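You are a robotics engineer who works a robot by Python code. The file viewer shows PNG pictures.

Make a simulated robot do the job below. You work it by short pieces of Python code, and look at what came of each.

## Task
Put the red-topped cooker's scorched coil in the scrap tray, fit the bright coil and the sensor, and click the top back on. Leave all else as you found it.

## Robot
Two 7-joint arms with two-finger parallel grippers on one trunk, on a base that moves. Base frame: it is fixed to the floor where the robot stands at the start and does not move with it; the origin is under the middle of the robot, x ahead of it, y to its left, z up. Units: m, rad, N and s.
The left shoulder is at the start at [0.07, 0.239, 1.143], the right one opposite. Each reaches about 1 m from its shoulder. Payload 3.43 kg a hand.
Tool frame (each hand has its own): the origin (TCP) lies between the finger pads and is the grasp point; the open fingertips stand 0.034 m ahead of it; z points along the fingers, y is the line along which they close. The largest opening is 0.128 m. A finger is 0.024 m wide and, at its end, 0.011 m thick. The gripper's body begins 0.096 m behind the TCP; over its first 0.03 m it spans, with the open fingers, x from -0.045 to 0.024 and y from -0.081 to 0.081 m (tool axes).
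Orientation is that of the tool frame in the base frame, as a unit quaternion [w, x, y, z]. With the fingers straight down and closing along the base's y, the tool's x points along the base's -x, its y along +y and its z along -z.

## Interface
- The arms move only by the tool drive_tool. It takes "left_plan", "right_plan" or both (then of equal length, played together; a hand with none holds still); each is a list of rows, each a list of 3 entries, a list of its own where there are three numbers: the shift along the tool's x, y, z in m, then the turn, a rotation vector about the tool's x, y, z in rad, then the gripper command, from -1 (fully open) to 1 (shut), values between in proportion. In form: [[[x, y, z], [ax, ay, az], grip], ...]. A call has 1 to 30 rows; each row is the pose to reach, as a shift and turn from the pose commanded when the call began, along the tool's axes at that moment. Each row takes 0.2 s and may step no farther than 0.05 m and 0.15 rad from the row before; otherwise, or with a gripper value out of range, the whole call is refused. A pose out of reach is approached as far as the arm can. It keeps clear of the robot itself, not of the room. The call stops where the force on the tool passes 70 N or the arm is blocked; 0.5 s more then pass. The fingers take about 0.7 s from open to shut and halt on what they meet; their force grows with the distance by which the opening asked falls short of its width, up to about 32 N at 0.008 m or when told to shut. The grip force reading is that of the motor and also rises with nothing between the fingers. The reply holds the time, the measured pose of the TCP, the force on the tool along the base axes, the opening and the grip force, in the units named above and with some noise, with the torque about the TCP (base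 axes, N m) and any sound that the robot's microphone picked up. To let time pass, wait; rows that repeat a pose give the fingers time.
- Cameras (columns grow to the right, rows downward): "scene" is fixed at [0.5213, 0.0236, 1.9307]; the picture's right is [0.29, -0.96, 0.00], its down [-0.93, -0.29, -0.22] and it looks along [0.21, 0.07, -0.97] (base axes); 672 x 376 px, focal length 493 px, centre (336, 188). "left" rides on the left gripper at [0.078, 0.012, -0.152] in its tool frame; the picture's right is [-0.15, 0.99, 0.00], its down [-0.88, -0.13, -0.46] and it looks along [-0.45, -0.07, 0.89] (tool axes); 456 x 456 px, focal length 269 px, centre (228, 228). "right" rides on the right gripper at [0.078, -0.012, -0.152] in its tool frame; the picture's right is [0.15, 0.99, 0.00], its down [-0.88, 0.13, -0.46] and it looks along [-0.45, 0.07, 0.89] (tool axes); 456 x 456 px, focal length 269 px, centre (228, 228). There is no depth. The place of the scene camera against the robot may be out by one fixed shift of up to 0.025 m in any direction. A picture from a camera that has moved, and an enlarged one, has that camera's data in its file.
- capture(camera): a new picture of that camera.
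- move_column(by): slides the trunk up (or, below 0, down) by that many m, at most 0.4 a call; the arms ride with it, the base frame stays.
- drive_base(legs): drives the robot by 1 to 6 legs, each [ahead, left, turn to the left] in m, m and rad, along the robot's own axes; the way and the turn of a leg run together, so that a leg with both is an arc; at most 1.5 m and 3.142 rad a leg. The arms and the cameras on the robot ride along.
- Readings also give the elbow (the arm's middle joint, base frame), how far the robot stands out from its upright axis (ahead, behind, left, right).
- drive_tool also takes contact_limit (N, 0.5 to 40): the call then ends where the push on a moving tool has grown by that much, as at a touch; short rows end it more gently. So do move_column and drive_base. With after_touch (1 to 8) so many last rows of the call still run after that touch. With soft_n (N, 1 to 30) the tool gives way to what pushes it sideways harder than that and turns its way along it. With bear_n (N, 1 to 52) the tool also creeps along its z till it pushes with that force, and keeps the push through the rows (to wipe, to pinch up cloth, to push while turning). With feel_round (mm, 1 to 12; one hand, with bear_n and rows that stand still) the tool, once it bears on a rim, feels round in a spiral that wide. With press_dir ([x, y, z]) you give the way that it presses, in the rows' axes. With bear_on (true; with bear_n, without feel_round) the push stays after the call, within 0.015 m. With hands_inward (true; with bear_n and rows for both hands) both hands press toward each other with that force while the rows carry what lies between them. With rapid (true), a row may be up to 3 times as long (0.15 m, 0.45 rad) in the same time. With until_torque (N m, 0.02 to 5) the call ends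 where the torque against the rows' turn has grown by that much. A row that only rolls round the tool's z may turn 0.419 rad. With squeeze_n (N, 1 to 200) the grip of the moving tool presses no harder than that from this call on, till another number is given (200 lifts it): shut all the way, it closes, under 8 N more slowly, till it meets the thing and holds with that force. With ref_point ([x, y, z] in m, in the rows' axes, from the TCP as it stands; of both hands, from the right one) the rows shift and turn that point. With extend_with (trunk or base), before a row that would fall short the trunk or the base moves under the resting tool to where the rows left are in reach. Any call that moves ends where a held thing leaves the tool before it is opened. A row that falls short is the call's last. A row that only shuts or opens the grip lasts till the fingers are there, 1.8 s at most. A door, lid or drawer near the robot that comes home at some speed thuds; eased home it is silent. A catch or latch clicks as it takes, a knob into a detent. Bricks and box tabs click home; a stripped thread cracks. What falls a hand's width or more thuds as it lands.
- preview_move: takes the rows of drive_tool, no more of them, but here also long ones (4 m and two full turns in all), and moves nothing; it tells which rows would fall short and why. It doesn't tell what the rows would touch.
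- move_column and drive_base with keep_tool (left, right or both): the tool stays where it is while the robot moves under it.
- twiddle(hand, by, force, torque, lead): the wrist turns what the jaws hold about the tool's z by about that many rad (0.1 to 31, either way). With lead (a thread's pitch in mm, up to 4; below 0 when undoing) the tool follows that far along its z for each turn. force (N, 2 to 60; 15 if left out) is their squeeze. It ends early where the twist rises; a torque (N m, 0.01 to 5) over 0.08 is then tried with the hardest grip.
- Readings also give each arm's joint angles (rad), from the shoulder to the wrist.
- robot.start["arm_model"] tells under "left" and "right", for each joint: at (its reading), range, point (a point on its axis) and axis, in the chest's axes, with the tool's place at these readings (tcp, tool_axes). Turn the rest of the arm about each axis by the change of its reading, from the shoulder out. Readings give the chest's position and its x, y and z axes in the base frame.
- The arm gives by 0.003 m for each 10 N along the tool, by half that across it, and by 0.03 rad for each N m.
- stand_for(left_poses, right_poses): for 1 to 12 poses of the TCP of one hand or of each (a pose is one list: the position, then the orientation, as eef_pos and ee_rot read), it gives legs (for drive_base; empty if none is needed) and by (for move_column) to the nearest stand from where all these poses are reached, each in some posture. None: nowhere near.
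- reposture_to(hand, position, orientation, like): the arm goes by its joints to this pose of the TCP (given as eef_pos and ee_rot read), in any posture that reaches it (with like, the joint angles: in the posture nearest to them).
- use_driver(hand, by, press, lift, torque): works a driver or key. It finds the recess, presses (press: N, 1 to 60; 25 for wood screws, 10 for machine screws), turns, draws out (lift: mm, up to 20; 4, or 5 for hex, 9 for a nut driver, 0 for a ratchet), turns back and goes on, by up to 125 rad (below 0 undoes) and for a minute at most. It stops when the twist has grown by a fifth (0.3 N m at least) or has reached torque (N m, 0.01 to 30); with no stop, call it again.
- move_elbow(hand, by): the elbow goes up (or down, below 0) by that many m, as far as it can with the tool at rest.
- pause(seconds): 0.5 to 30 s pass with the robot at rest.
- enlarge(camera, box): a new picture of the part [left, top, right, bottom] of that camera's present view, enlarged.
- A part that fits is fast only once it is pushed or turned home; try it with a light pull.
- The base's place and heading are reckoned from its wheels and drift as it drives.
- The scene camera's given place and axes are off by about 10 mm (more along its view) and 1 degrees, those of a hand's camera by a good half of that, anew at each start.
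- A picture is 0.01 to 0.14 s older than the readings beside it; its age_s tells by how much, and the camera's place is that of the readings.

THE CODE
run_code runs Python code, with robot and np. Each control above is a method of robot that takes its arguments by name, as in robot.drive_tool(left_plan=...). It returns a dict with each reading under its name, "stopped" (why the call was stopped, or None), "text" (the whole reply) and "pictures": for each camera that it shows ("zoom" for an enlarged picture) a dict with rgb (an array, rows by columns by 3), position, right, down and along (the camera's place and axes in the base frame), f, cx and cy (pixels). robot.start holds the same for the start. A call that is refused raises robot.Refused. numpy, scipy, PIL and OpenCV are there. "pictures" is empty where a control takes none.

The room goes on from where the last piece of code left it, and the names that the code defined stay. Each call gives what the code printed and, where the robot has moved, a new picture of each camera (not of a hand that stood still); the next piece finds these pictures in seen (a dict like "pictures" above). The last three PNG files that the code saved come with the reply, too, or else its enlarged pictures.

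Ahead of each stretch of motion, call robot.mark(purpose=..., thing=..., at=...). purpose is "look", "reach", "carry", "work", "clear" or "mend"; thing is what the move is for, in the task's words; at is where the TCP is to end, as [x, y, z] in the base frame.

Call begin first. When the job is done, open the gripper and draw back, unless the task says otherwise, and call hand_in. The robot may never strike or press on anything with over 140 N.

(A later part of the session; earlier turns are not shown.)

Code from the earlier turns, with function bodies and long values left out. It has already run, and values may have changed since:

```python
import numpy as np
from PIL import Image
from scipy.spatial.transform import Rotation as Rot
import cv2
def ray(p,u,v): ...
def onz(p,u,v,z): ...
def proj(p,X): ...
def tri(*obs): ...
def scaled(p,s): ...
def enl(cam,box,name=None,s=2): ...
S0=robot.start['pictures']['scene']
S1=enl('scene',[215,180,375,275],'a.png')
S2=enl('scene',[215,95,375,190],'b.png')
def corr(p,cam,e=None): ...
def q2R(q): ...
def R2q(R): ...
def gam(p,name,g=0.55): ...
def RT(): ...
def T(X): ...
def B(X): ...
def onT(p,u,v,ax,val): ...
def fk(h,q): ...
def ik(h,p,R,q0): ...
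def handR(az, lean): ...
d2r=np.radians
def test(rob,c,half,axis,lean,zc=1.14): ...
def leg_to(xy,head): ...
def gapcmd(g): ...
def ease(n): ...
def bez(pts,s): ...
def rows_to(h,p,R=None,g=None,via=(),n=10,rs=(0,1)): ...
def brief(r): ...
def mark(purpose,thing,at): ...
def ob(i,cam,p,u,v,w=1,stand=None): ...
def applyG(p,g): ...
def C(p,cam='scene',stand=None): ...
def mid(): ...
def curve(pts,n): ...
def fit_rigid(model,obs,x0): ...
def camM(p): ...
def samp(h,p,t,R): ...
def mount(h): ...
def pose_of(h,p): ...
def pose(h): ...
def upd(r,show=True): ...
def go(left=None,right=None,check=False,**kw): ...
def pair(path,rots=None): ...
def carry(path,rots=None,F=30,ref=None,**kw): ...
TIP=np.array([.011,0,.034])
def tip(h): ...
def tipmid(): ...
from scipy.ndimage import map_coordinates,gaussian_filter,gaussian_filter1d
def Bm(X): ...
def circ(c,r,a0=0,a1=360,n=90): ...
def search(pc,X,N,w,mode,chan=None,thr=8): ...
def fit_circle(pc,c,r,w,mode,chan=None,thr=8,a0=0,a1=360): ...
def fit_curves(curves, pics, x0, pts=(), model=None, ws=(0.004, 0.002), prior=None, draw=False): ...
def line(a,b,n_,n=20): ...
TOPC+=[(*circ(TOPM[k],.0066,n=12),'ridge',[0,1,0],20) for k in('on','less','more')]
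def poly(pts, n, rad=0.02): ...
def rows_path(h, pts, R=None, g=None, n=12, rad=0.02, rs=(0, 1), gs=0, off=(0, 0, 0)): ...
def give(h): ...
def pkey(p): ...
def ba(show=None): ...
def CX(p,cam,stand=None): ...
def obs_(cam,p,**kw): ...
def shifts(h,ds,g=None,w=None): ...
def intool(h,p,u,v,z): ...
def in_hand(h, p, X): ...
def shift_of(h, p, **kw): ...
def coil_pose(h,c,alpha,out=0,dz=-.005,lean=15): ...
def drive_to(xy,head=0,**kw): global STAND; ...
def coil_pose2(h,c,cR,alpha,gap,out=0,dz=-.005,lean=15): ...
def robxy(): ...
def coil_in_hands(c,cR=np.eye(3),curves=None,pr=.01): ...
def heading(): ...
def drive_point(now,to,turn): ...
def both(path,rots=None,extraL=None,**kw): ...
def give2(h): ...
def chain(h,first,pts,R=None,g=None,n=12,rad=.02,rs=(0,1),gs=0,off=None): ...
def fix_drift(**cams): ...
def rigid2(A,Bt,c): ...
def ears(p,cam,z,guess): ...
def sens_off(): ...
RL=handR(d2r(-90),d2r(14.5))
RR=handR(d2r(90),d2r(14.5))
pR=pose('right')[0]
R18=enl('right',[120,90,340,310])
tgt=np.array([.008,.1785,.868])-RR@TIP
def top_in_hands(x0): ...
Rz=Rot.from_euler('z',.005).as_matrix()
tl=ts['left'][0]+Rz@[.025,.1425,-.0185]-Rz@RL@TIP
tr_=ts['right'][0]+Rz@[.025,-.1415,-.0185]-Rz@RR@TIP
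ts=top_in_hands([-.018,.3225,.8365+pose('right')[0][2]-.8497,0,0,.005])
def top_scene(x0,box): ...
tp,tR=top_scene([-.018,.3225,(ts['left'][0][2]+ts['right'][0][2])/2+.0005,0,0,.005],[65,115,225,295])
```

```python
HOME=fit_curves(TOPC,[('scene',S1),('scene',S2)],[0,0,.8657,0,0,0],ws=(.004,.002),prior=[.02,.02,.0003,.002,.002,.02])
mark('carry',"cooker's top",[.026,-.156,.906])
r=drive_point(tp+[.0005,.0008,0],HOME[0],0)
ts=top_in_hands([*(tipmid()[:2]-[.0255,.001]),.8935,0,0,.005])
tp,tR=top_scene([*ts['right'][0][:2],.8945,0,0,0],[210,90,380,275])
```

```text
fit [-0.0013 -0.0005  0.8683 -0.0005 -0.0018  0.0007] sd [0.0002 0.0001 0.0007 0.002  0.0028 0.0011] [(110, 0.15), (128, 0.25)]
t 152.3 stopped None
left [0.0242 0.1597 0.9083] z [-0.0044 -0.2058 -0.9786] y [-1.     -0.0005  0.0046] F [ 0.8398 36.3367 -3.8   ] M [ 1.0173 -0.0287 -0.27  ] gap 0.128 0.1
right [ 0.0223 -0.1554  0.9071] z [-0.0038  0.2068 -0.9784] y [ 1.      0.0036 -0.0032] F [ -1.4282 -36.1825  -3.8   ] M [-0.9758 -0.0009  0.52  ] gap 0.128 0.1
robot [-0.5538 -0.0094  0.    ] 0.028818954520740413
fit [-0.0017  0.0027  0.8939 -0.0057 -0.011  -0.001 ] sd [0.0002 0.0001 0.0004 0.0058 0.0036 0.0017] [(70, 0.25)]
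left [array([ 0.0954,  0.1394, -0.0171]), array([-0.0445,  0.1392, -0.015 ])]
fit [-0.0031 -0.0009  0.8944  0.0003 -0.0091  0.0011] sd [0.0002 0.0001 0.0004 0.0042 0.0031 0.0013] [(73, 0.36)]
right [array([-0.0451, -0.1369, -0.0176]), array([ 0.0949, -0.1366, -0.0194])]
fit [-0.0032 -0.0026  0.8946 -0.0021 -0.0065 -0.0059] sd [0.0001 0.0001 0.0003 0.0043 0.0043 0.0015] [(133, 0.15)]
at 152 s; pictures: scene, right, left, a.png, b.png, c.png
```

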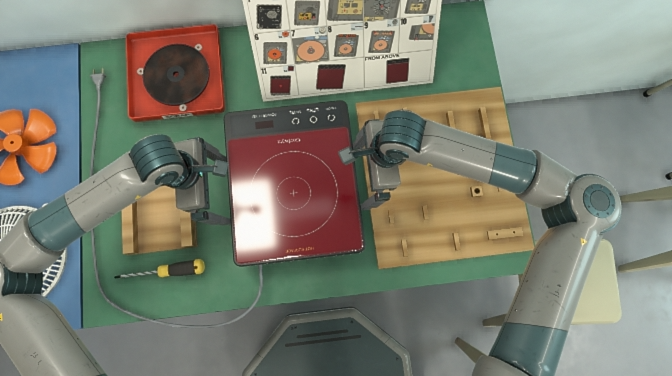

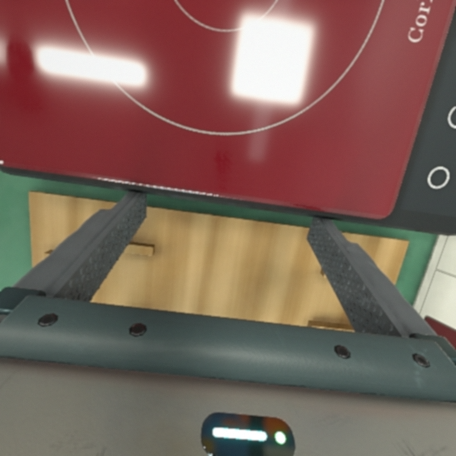

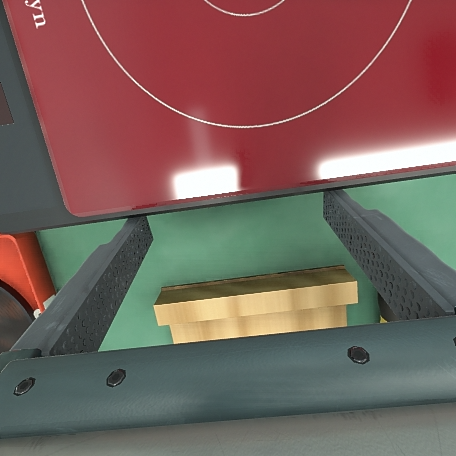

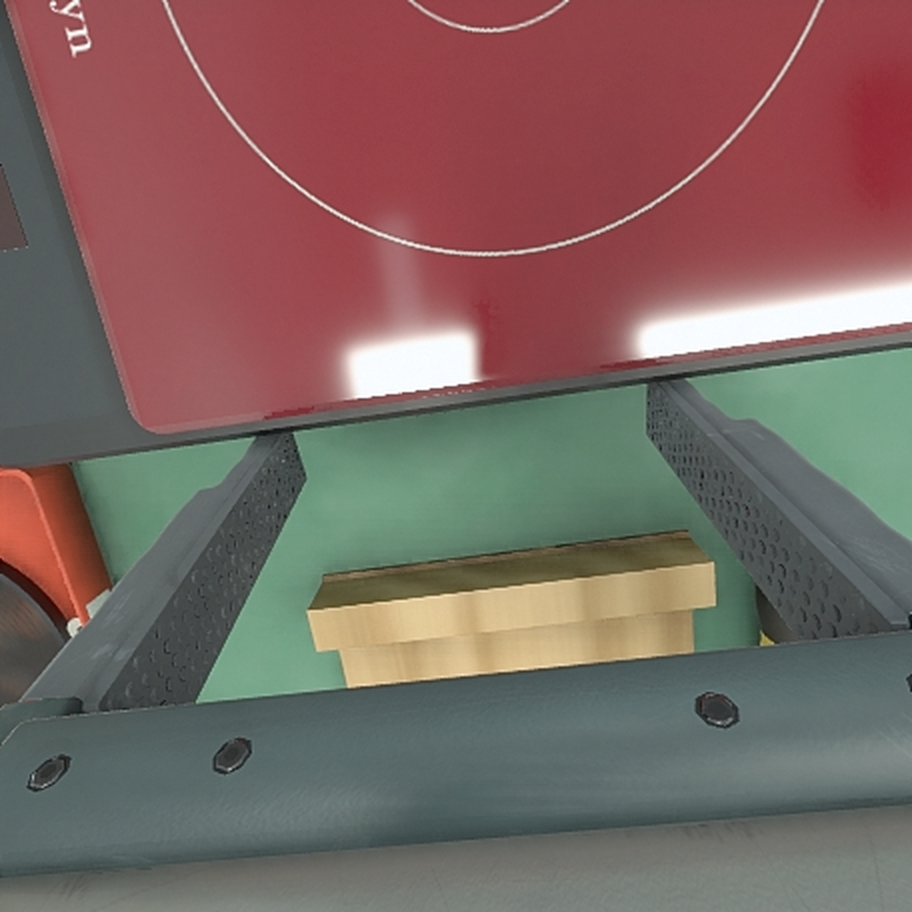

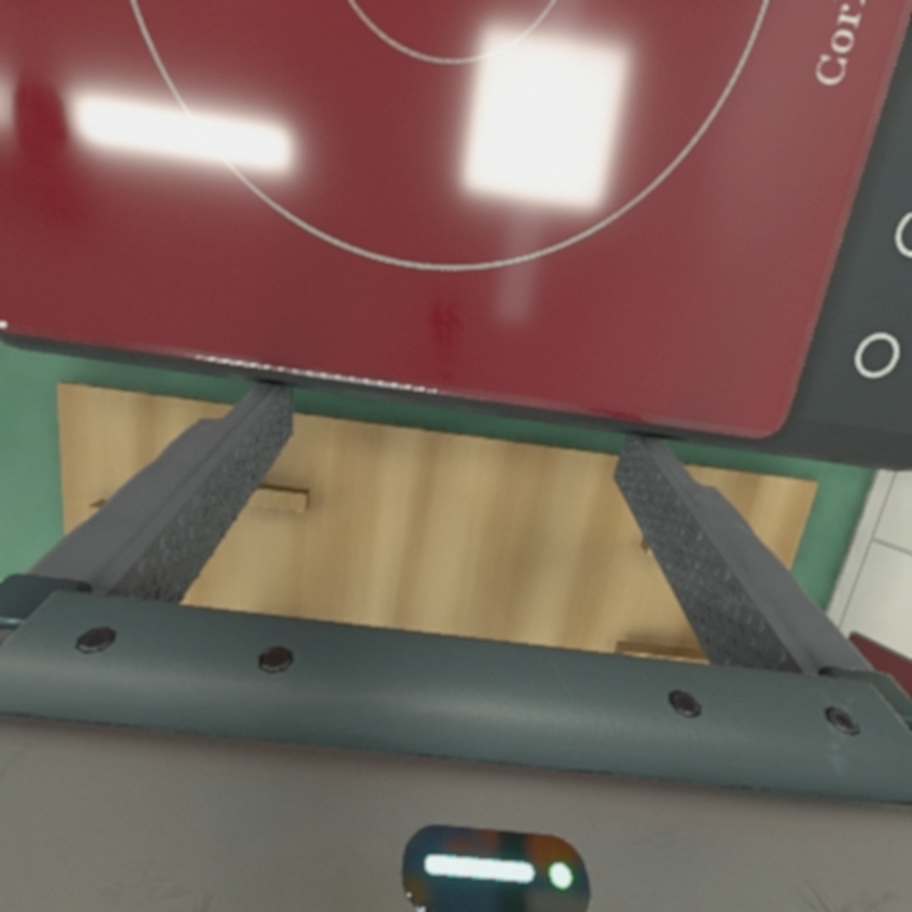

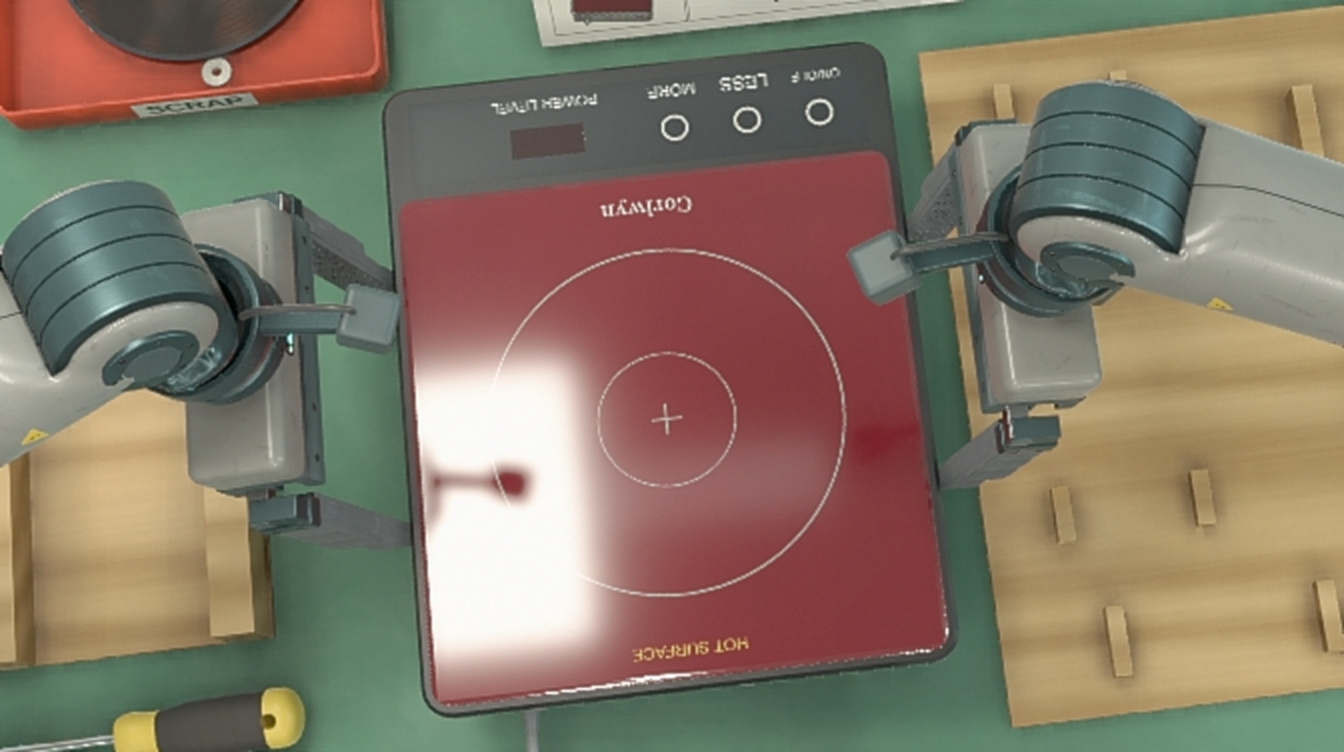

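```python
def ortho(p,c,half,z,res=.0002):
    xs=np.arange(-half[0],half[0],res);ys=np.arange(-half[1],half[1],res);X,Y=np.meshgrid(xs+c[0],ys+c[1],indexing='ij')
    uv=proj(C(p),Bm(np.c_[X.ravel(),Y.ravel(),np.full(X.size,z)]))
    g=map_coordinates(p['rgb'][:,:,1].astype(float),[uv[:,1]-.5,uv[:,0]-.5],order=1).reshape(X.shape)
    return (gaussian_filter(g,1.5)-gaussian_filter(g,6)).astype(np.float32)
PATCH=[((0,0),(.013,.013),0,0),((-.1222,-.005),(.006,.028),0,0),((.117,0),(.009,.028),0,1),((.17,-.099),(.018,.016),-.0033,1),((.17,-.019),(.018,.016),-.0033,1),((.182,.05),(.007,.032),-.0033,1)]
def top_off(z,Z0=.8657):
    now=[enl('scene',[215,180,375,275]),enl('scene',[215,95,375,190])];A=[];Bt=[]
    for c,half,dz,k in PATCH:
        t=ortho([S1,S2][k],c,half,Z0+dz);im=ortho(now[k],c,np.array(half)+.006,z+dz)
        m_=cv2.matchTemplate(im,t,cv2.TM_CCOEFF_NORMED);i,j=np.unravel_index(m_.argmax(),m_.shape)
        par=lambda a,b,c_:.5*(a-c_)/(a-2*b+c_)
        d=np.array([i+par(*m_[i-1:i+2,j]),j+par(*m_[i,j-1:j+2])])*.0002-.006
        A.append(np.array(c)+d);Bt.append(c);print(c,np.round(d*1000,2),round(float(m_.max()),2))
    A=np.array(A);Bt=np.array(Bt);s=np.sqrt(((A-A.mean(0))**2).sum()/((Bt-Bt.mean(0))**2).sum());print('height by scale',z+(s-1)*1.05)
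    return rigid2(A,Bt,[.0255,0])
m=top_off(.8935)
```

```text
(0, 0) [-2.19 -1.95] 0.98
(-0.1222, -0.005) [-2.2  -1.23] 0.98
(0.117, 0) [-2.25 -2.65] 0.97
(0.17, -0.099) [-2.76 -2.97] 0.97
(0.17, -0.019) [-2.37 -2.98] 0.97
(0.182, 0.05) [-2.   -3.08] 0.91
height by scale 0.8932409020882337
move [0.0022 0.0021 0.0059] res mm [ 0.   0.   0.   0.  -0.   0.   0.   0.  -0.  -0.  -0.1 -0. ]
at 152 s; pictures: 358_zoom.png, 359_zoom.png
```

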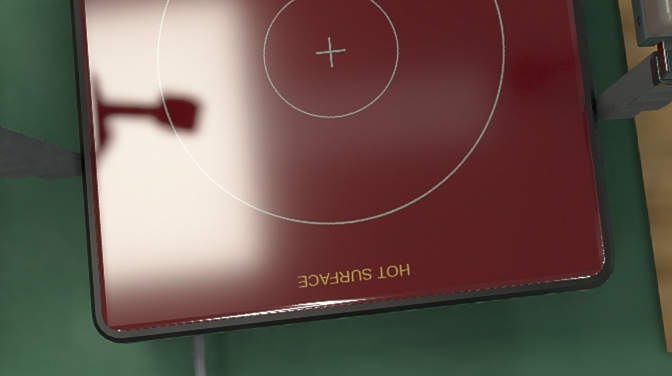

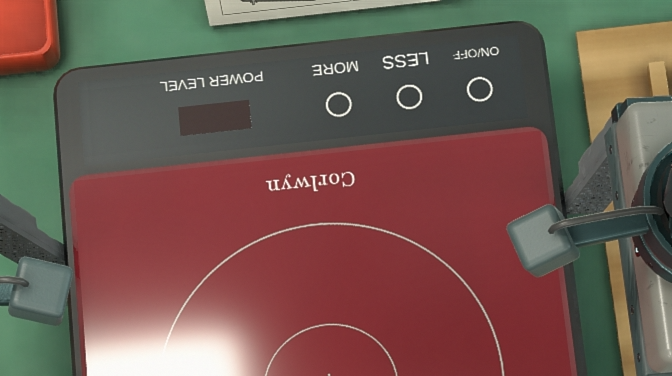

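```python
E=ease(5)
mark('carry',"cooker's top",pose('right')[0]+[m[0],m[1],-.016])
r=both([np.array([m[0],m[1],0])*min(1,s*1.6)+[0,0,-.016*s] for s in E],[np.array([0,0,m[2]])*min(1,s*1.6) for s in E])
m=top_off(.8932-.0155)
```

```text
t 153.7 stopped None
left [0.0243 0.1622 0.8944] z [-0.0038 -0.2047 -0.9788] y [-1.     -0.0079  0.0055] F [ 1.1356 36.752  -3.7   ] M [ 1.0365 -0.0592 -0.27  ] gap 0.128 0.1
right [ 0.0249 -0.154   0.8911] z [-0.0032  0.2047 -0.9788] y [ 1.      0.0055 -0.0021] F [ -0.994  -36.9251  -3.4   ] M [-0.9465 -0.0578  0.65  ] gap 0.128 0.0
left joints allow a turn about the tool's z of: [2.443, -3.316]
right joints allow a turn about the tool's z of: [3.316, -2.618]
(0, 0) [-0.19 -0.2 ] 0.98
(-0.1222, -0.005) [-0.24 -0.17] 0.97
(0.117, 0) [-0.14 -0.23] 0.98
(0.17, -0.099) [-0.21 -0.26] 0.95
(0.17, -0.019) [-0.13 -0.24] 0.97
(0.182, 0.05) [-0.03 -0.2 ] 0.94
height by scale 0.8781260295404584
move [0.0002 0.0002 0.0003] res mm [-0.  -0.  -0.1 -0.   0.  -0.  -0.  -0.   0.   0.   0.1  0. ]
at 154 s; pictures: scene, right, left, 363_zoom.png, 364_zoom.png
```

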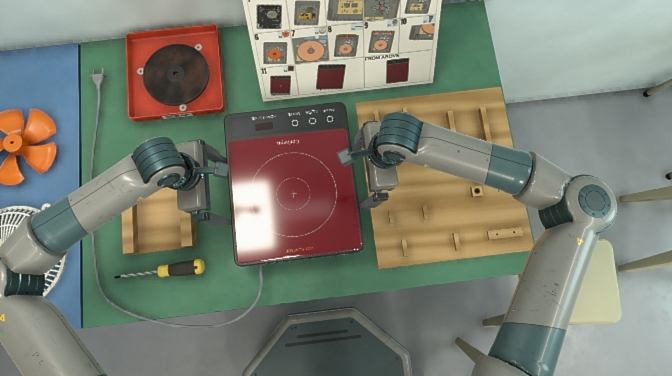

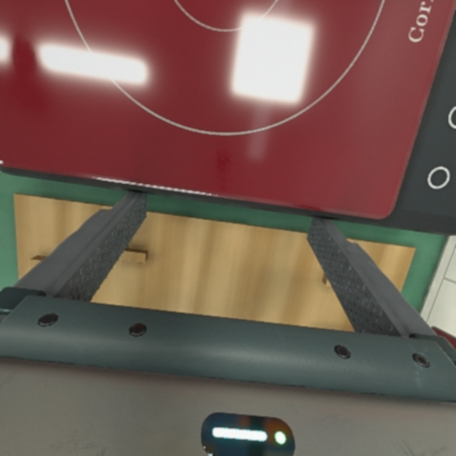

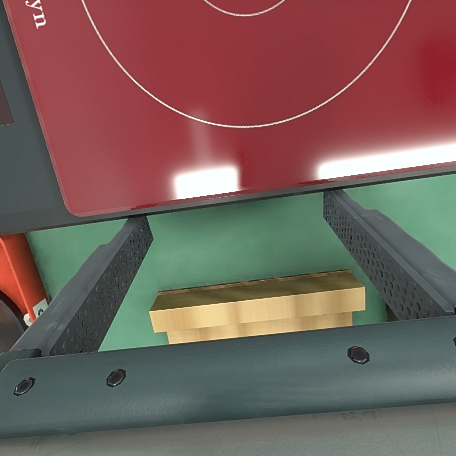

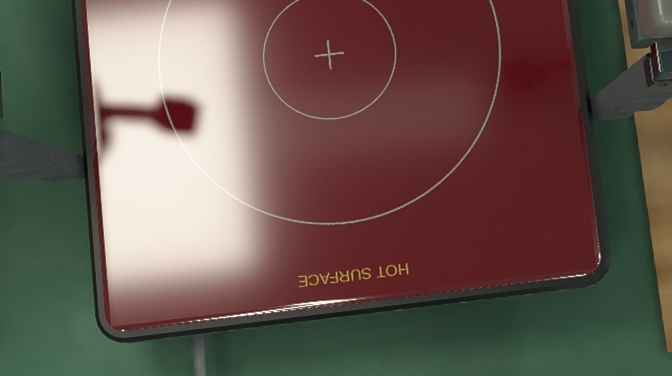

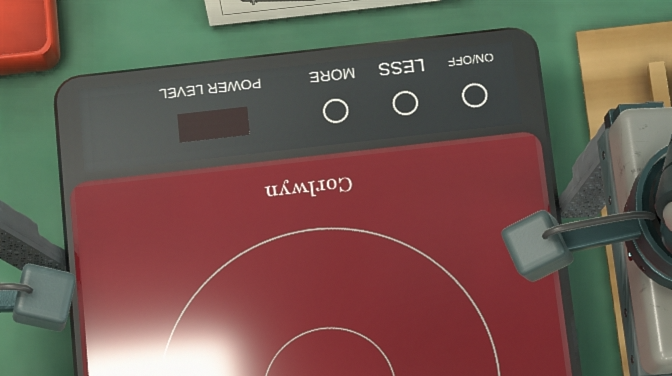

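```python
mark('carry',"cooker's top",pose('right')[0]+[m[0],m[1],-.012])
z0=mid()[2]
r=both([[m[0],m[1],-z] for z in(.002,.004,.006,.008,.01,.012,.0135)])
m=top_off(.878+mid()[2]-z0)
```

```text
t 155.3 stopped None
left [0.0245 0.1613 0.8825] z [-0.0035 -0.2077 -0.9782] y [-1.     -0.0052  0.0047] F [ 1.0791 38.0925  1.4   ] M [ 0.9839  0.0191 -0.37  ] gap 0.128 0.0
right [ 0.0266 -0.1525  0.8806] z [-0.0043  0.2066 -0.9784] y [ 1.      0.0062 -0.0031] F [ -0.6732 -38.1649   2.4   ] M [-0.8955  0.007   0.57  ] gap 0.128 0.1
left joints allow a turn about the tool's z of: [2.443, -3.316]
right joints allow a turn about the tool's z of: [3.316, -2.618]
(0, 0) [-0.01  0.35] 0.96
(-0.1222, -0.005) [-0.02  0.6 ] 0.99
(0.117, 0) [-0.01  0.03] 0.97
(0.17, -0.099) [-0.25 -0.06] 0.95
(0.17, -0.019) [-0.01 -0.08] 0.96
(0.182, 0.05) [ 0.11 -0.11] 0.96
height by scale 0.8668233028755501
move [ 0.     -0.0003  0.0024] res mm [-0.  0. -0. -0. -0. -0. -0.  0.  0. -0.  0. -0.]
at 155 s; pictures: scene, right, left, 369_zoom.png, 370_zoom.png
```

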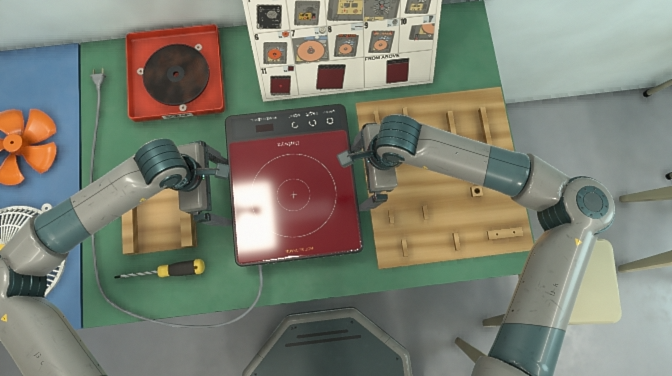

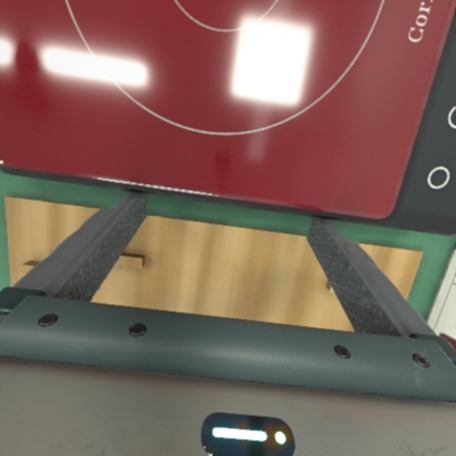

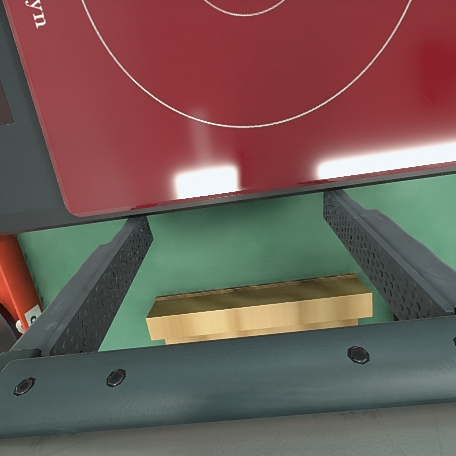

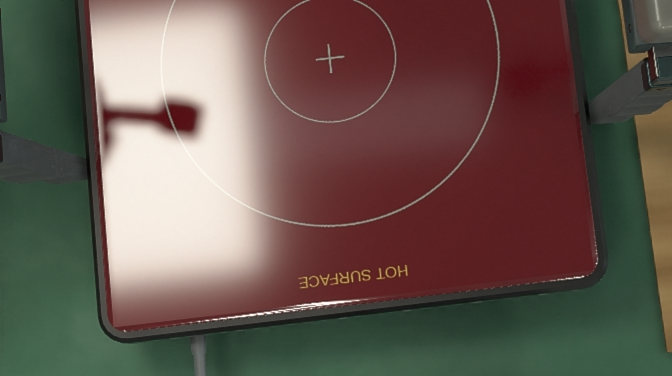

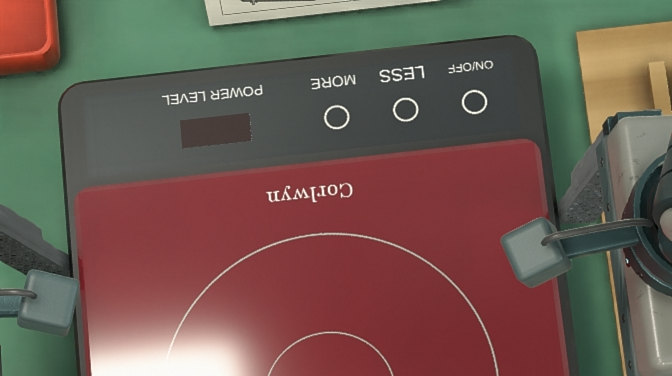

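```python
mark('work',"cooker's top",pose('right')[0]+[0,0,-.001])
r=both([[0,m[1],-z] for z in(.001,.002,.003,.004,.005)],[np.array([0,0,.0015])]*5)
m=top_off(.866)
```

```text
t 156.6 stopped None
left [0.0241 0.1617 0.8809] z [-0.0008 -0.2129 -0.9771] y [-1.     -0.0056  0.0021] F [ 2.5108 38.1081  9.6   ] M [ 0.814   0.2268 -0.4   ] gap 0.128 0.1
right [ 0.0252 -0.1536  0.8792] z [-0.0027  0.2143 -0.9768] y [ 1.      0.0055 -0.0016] F [  1.7151 -37.4822   9.9   ] M [-0.7092  0.1536  0.39  ] gap 0.128 0.0
left joints allow a turn about the tool's z of: [2.443, -3.316]
right joints allow a turn about the tool's z of: [3.316, -2.618]
heard: snap
(0, 0) [ 0.02 -0.04] 0.99
(-0.1222, -0.005) [0.04 0.04] 0.99
(0.117, 0) [-0.04 -0.13] 0.98
(0.17, -0.099) [-0.08 -0.13] 0.97
(0.17, -0.019) [-0.04 -0.17] 0.98
(0.182, 0.05) [ 0.01 -0.18] 0.95
height by scale 0.8657483135226282
move [0.     0.0001 0.0007] res mm [ 0.   0.   0.1 -0.  -0.  -0.  -0.   0.  -0.  -0.  -0.  -0. ]
at 157 s; pictures: scene, 375_zoom.png, 376_zoom.png
```

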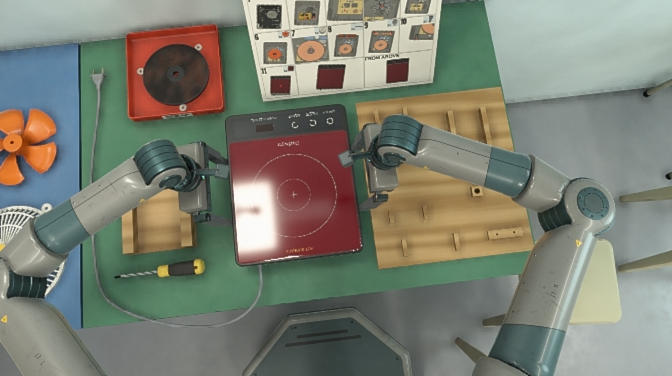

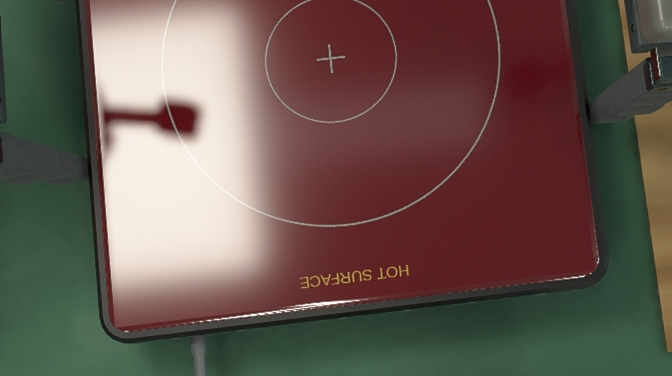

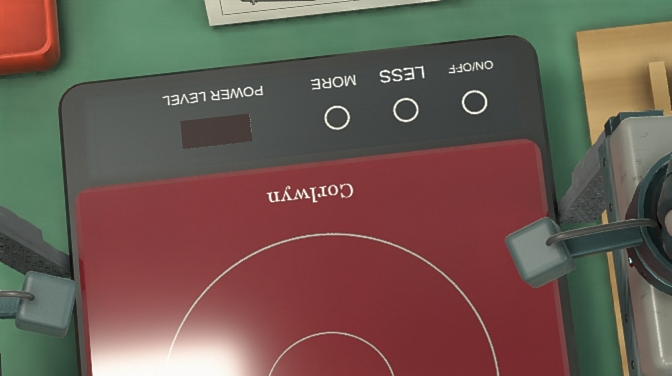

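```python
mark('work',"cooker's top",pose('right')[0])
r=both([[0,0,z] for z in(.002,.004,.006,.007)]+[[0,0,.007]]*2)
m=top_off(.8657)
```

```text
t 157.8 stopped None
left [0.0248 0.1627 0.8807] z [-0.002  -0.2083 -0.9781] y [-1.     -0.0043  0.003 ] F [ 2.3501 35.5499 -5.8   ] M [ 1.0283 -0.0775 -0.31  ] gap 0.128 0.0
right [ 0.0256 -0.1539  0.8793] z [-0.0029  0.2073 -0.9783] y [ 1.      0.0056 -0.0018] F [  1.0104 -35.632   -4.9   ] M [-0.9607 -0.0405  0.33  ] gap 0.128 0.0
left joints allow a turn about the tool's z of: [2.443, -3.316]
right joints allow a turn about the tool's z of: [3.316, -2.618]
(0, 0) [ 0.08 -0.02] 0.99
(-0.1222, -0.005) [0.07 0.05] 0.98
(0.117, 0) [ 0.05 -0.12] 0.98
(0.17, -0.099) [ 0.03 -0.14] 0.98
(0.17, -0.019) [ 0.07 -0.16] 0.97
(0.182, 0.05) [ 0.13 -0.15] 0.95
height by scale 0.8657397962674015
move [-0.0001  0.      0.0007] res mm [-0.  0. -0. -0. -0. -0.  0.  0.  0. -0.  0.  0.]
at 158 s; pictures: scene, 381_zoom.png, 382_zoom.png
```

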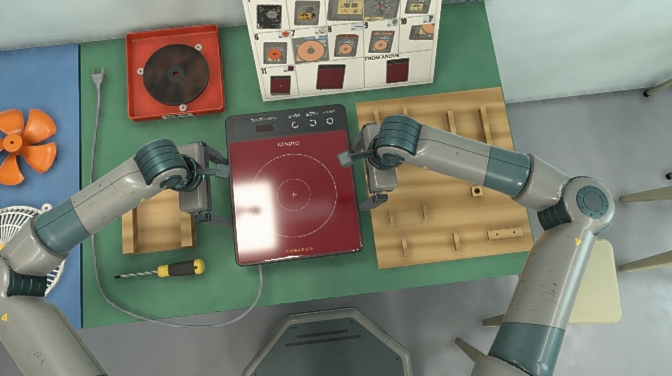

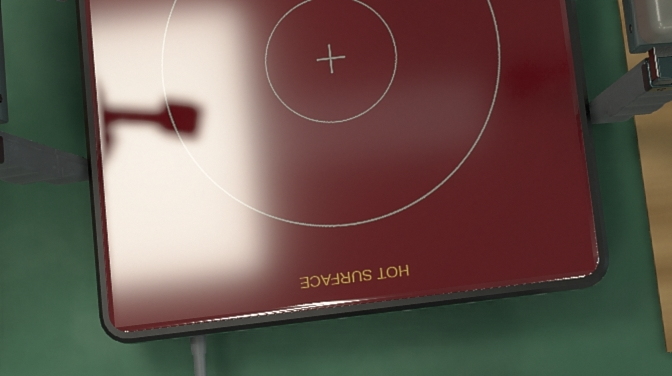

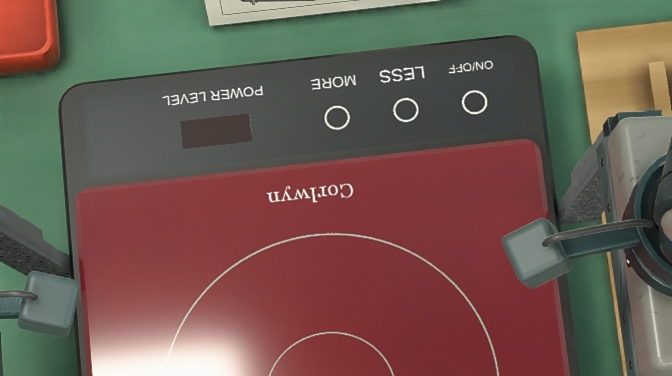

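```python
pL,pR=pose('left')[0],pose('right')[0]
pl=chain('left',[[0,.006,-.0025],[0,.015,-.0025],[0,.026,-.0025]],[pL+[0,.04,.01],[-.07,.25,1.02]],n=8,rad=.025)
pr=chain('right',[[0,-.006,-.0025],[0,-.015,-.0025],[0,-.026,-.0025]],[pR+[0,-.04,.01],[-.07,-.25,1.02]],n=8,rad=.025)
mark('clear',"cooker's top",[-.07,-.25,1.02])
r=go(pl,pr)
m=top_off(.8657)
fin=robot.capture(camera='scene')['pictures']['scene']
Image.fromarray(np.vstack([S0['rgb'],fin['rgb'],np.abs(fin['rgb'].astype(int)-S0['rgb']).clip(0,127).astype(np.uint8)*2])).save('a.png')
enl('scene',[85,15,245,130],'b.png');
```

```text
t 160.8 stopped None
left [-0.0714  0.2504  1.0209] z [ 0.0021 -0.2528 -0.9675] y [-1.     -0.0075 -0.0002] F [ 0.5192  0.4247 -0.1   ] M [ 0.005  -0.0132 -0.01  ] gap 0.128 0.0
right [-0.0713 -0.252   1.0199] z [-0.0032  0.2523 -0.9676] y [ 1.      0.0025 -0.0026] F [-0.5413 -0.9628  0.    ] M [-0.0142  0.0173 -0.01  ] gap 0.128 0.1
left joints allow a turn about the tool's z of: [2.618, -3.491]
right joints allow a turn about the tool's z of: [3.316, -2.618]
(0, 0) [ 0.07 -0.02] 0.99
(-0.1222, -0.005) [0.06 0.05] 0.98
(0.117, 0) [ 0.05 -0.12] 0.98
(0.17, -0.099) [ 0.02 -0.14] 0.98
(0.17, -0.019) [ 0.06 -0.16] 0.98
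(0.182, 0.05) [ 0.12 -0.15] 0.94
height by scale 0.8657346207959565
move [-0.0001  0.0001  0.0007] res mm [-0.  0. -0. -0. -0. -0.  0.  0.  0. -0.  0.  0.]
at 161 s; pictures: scene, right, left, a.png, b.png
```

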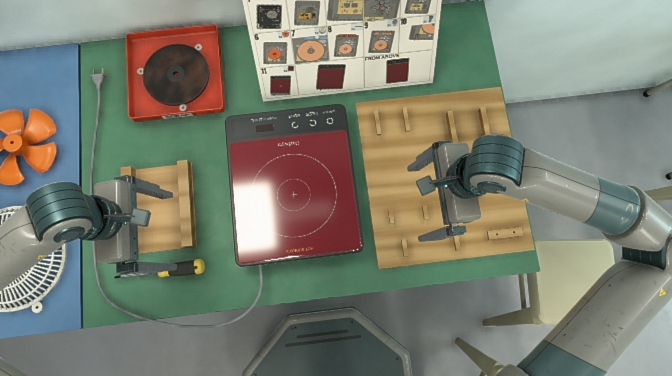

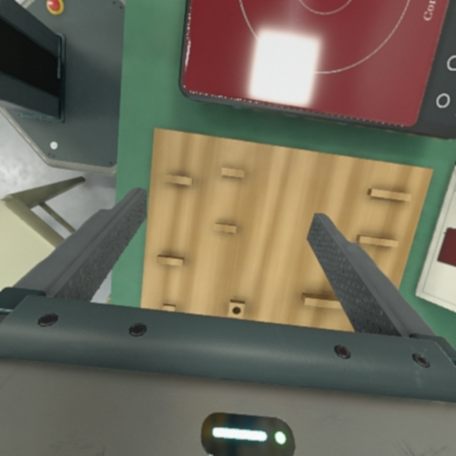

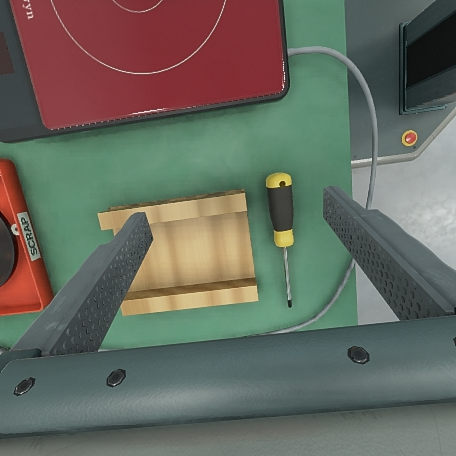

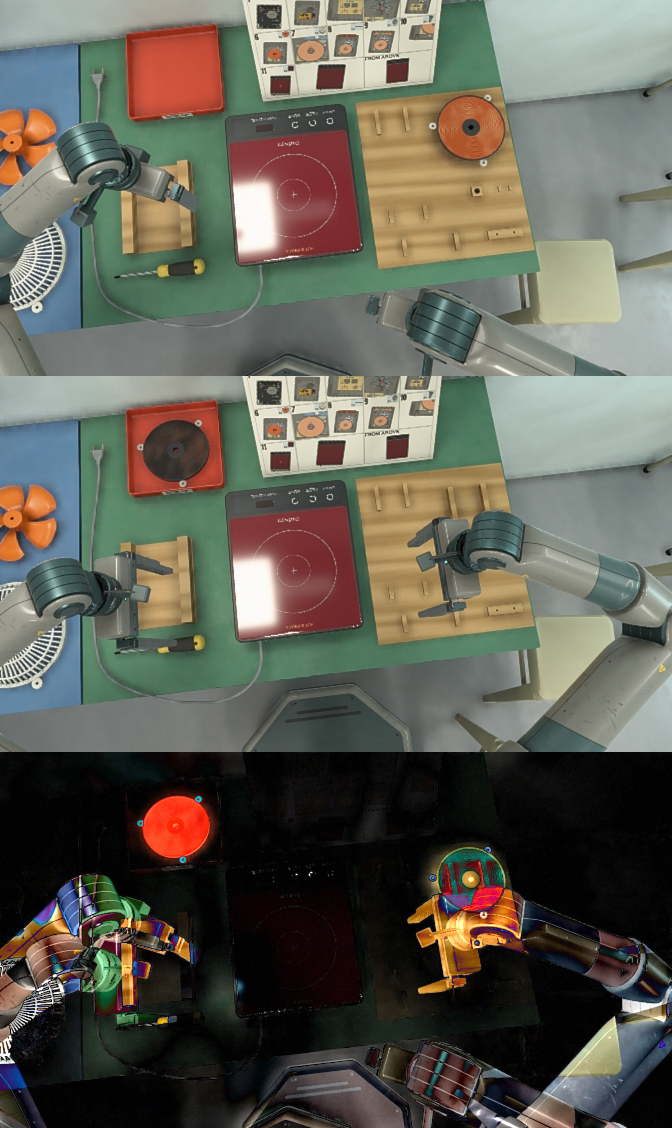

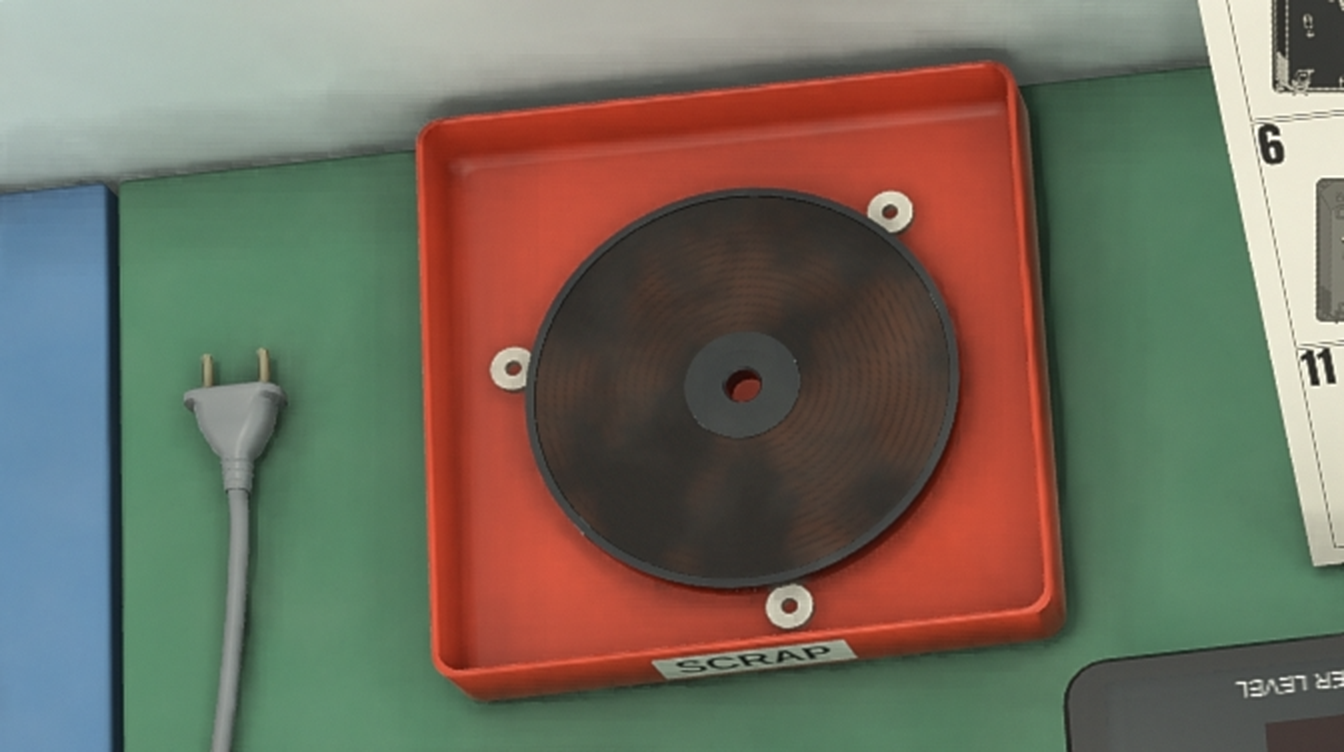

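Request:
hand_in()

```text
Handed in.
```

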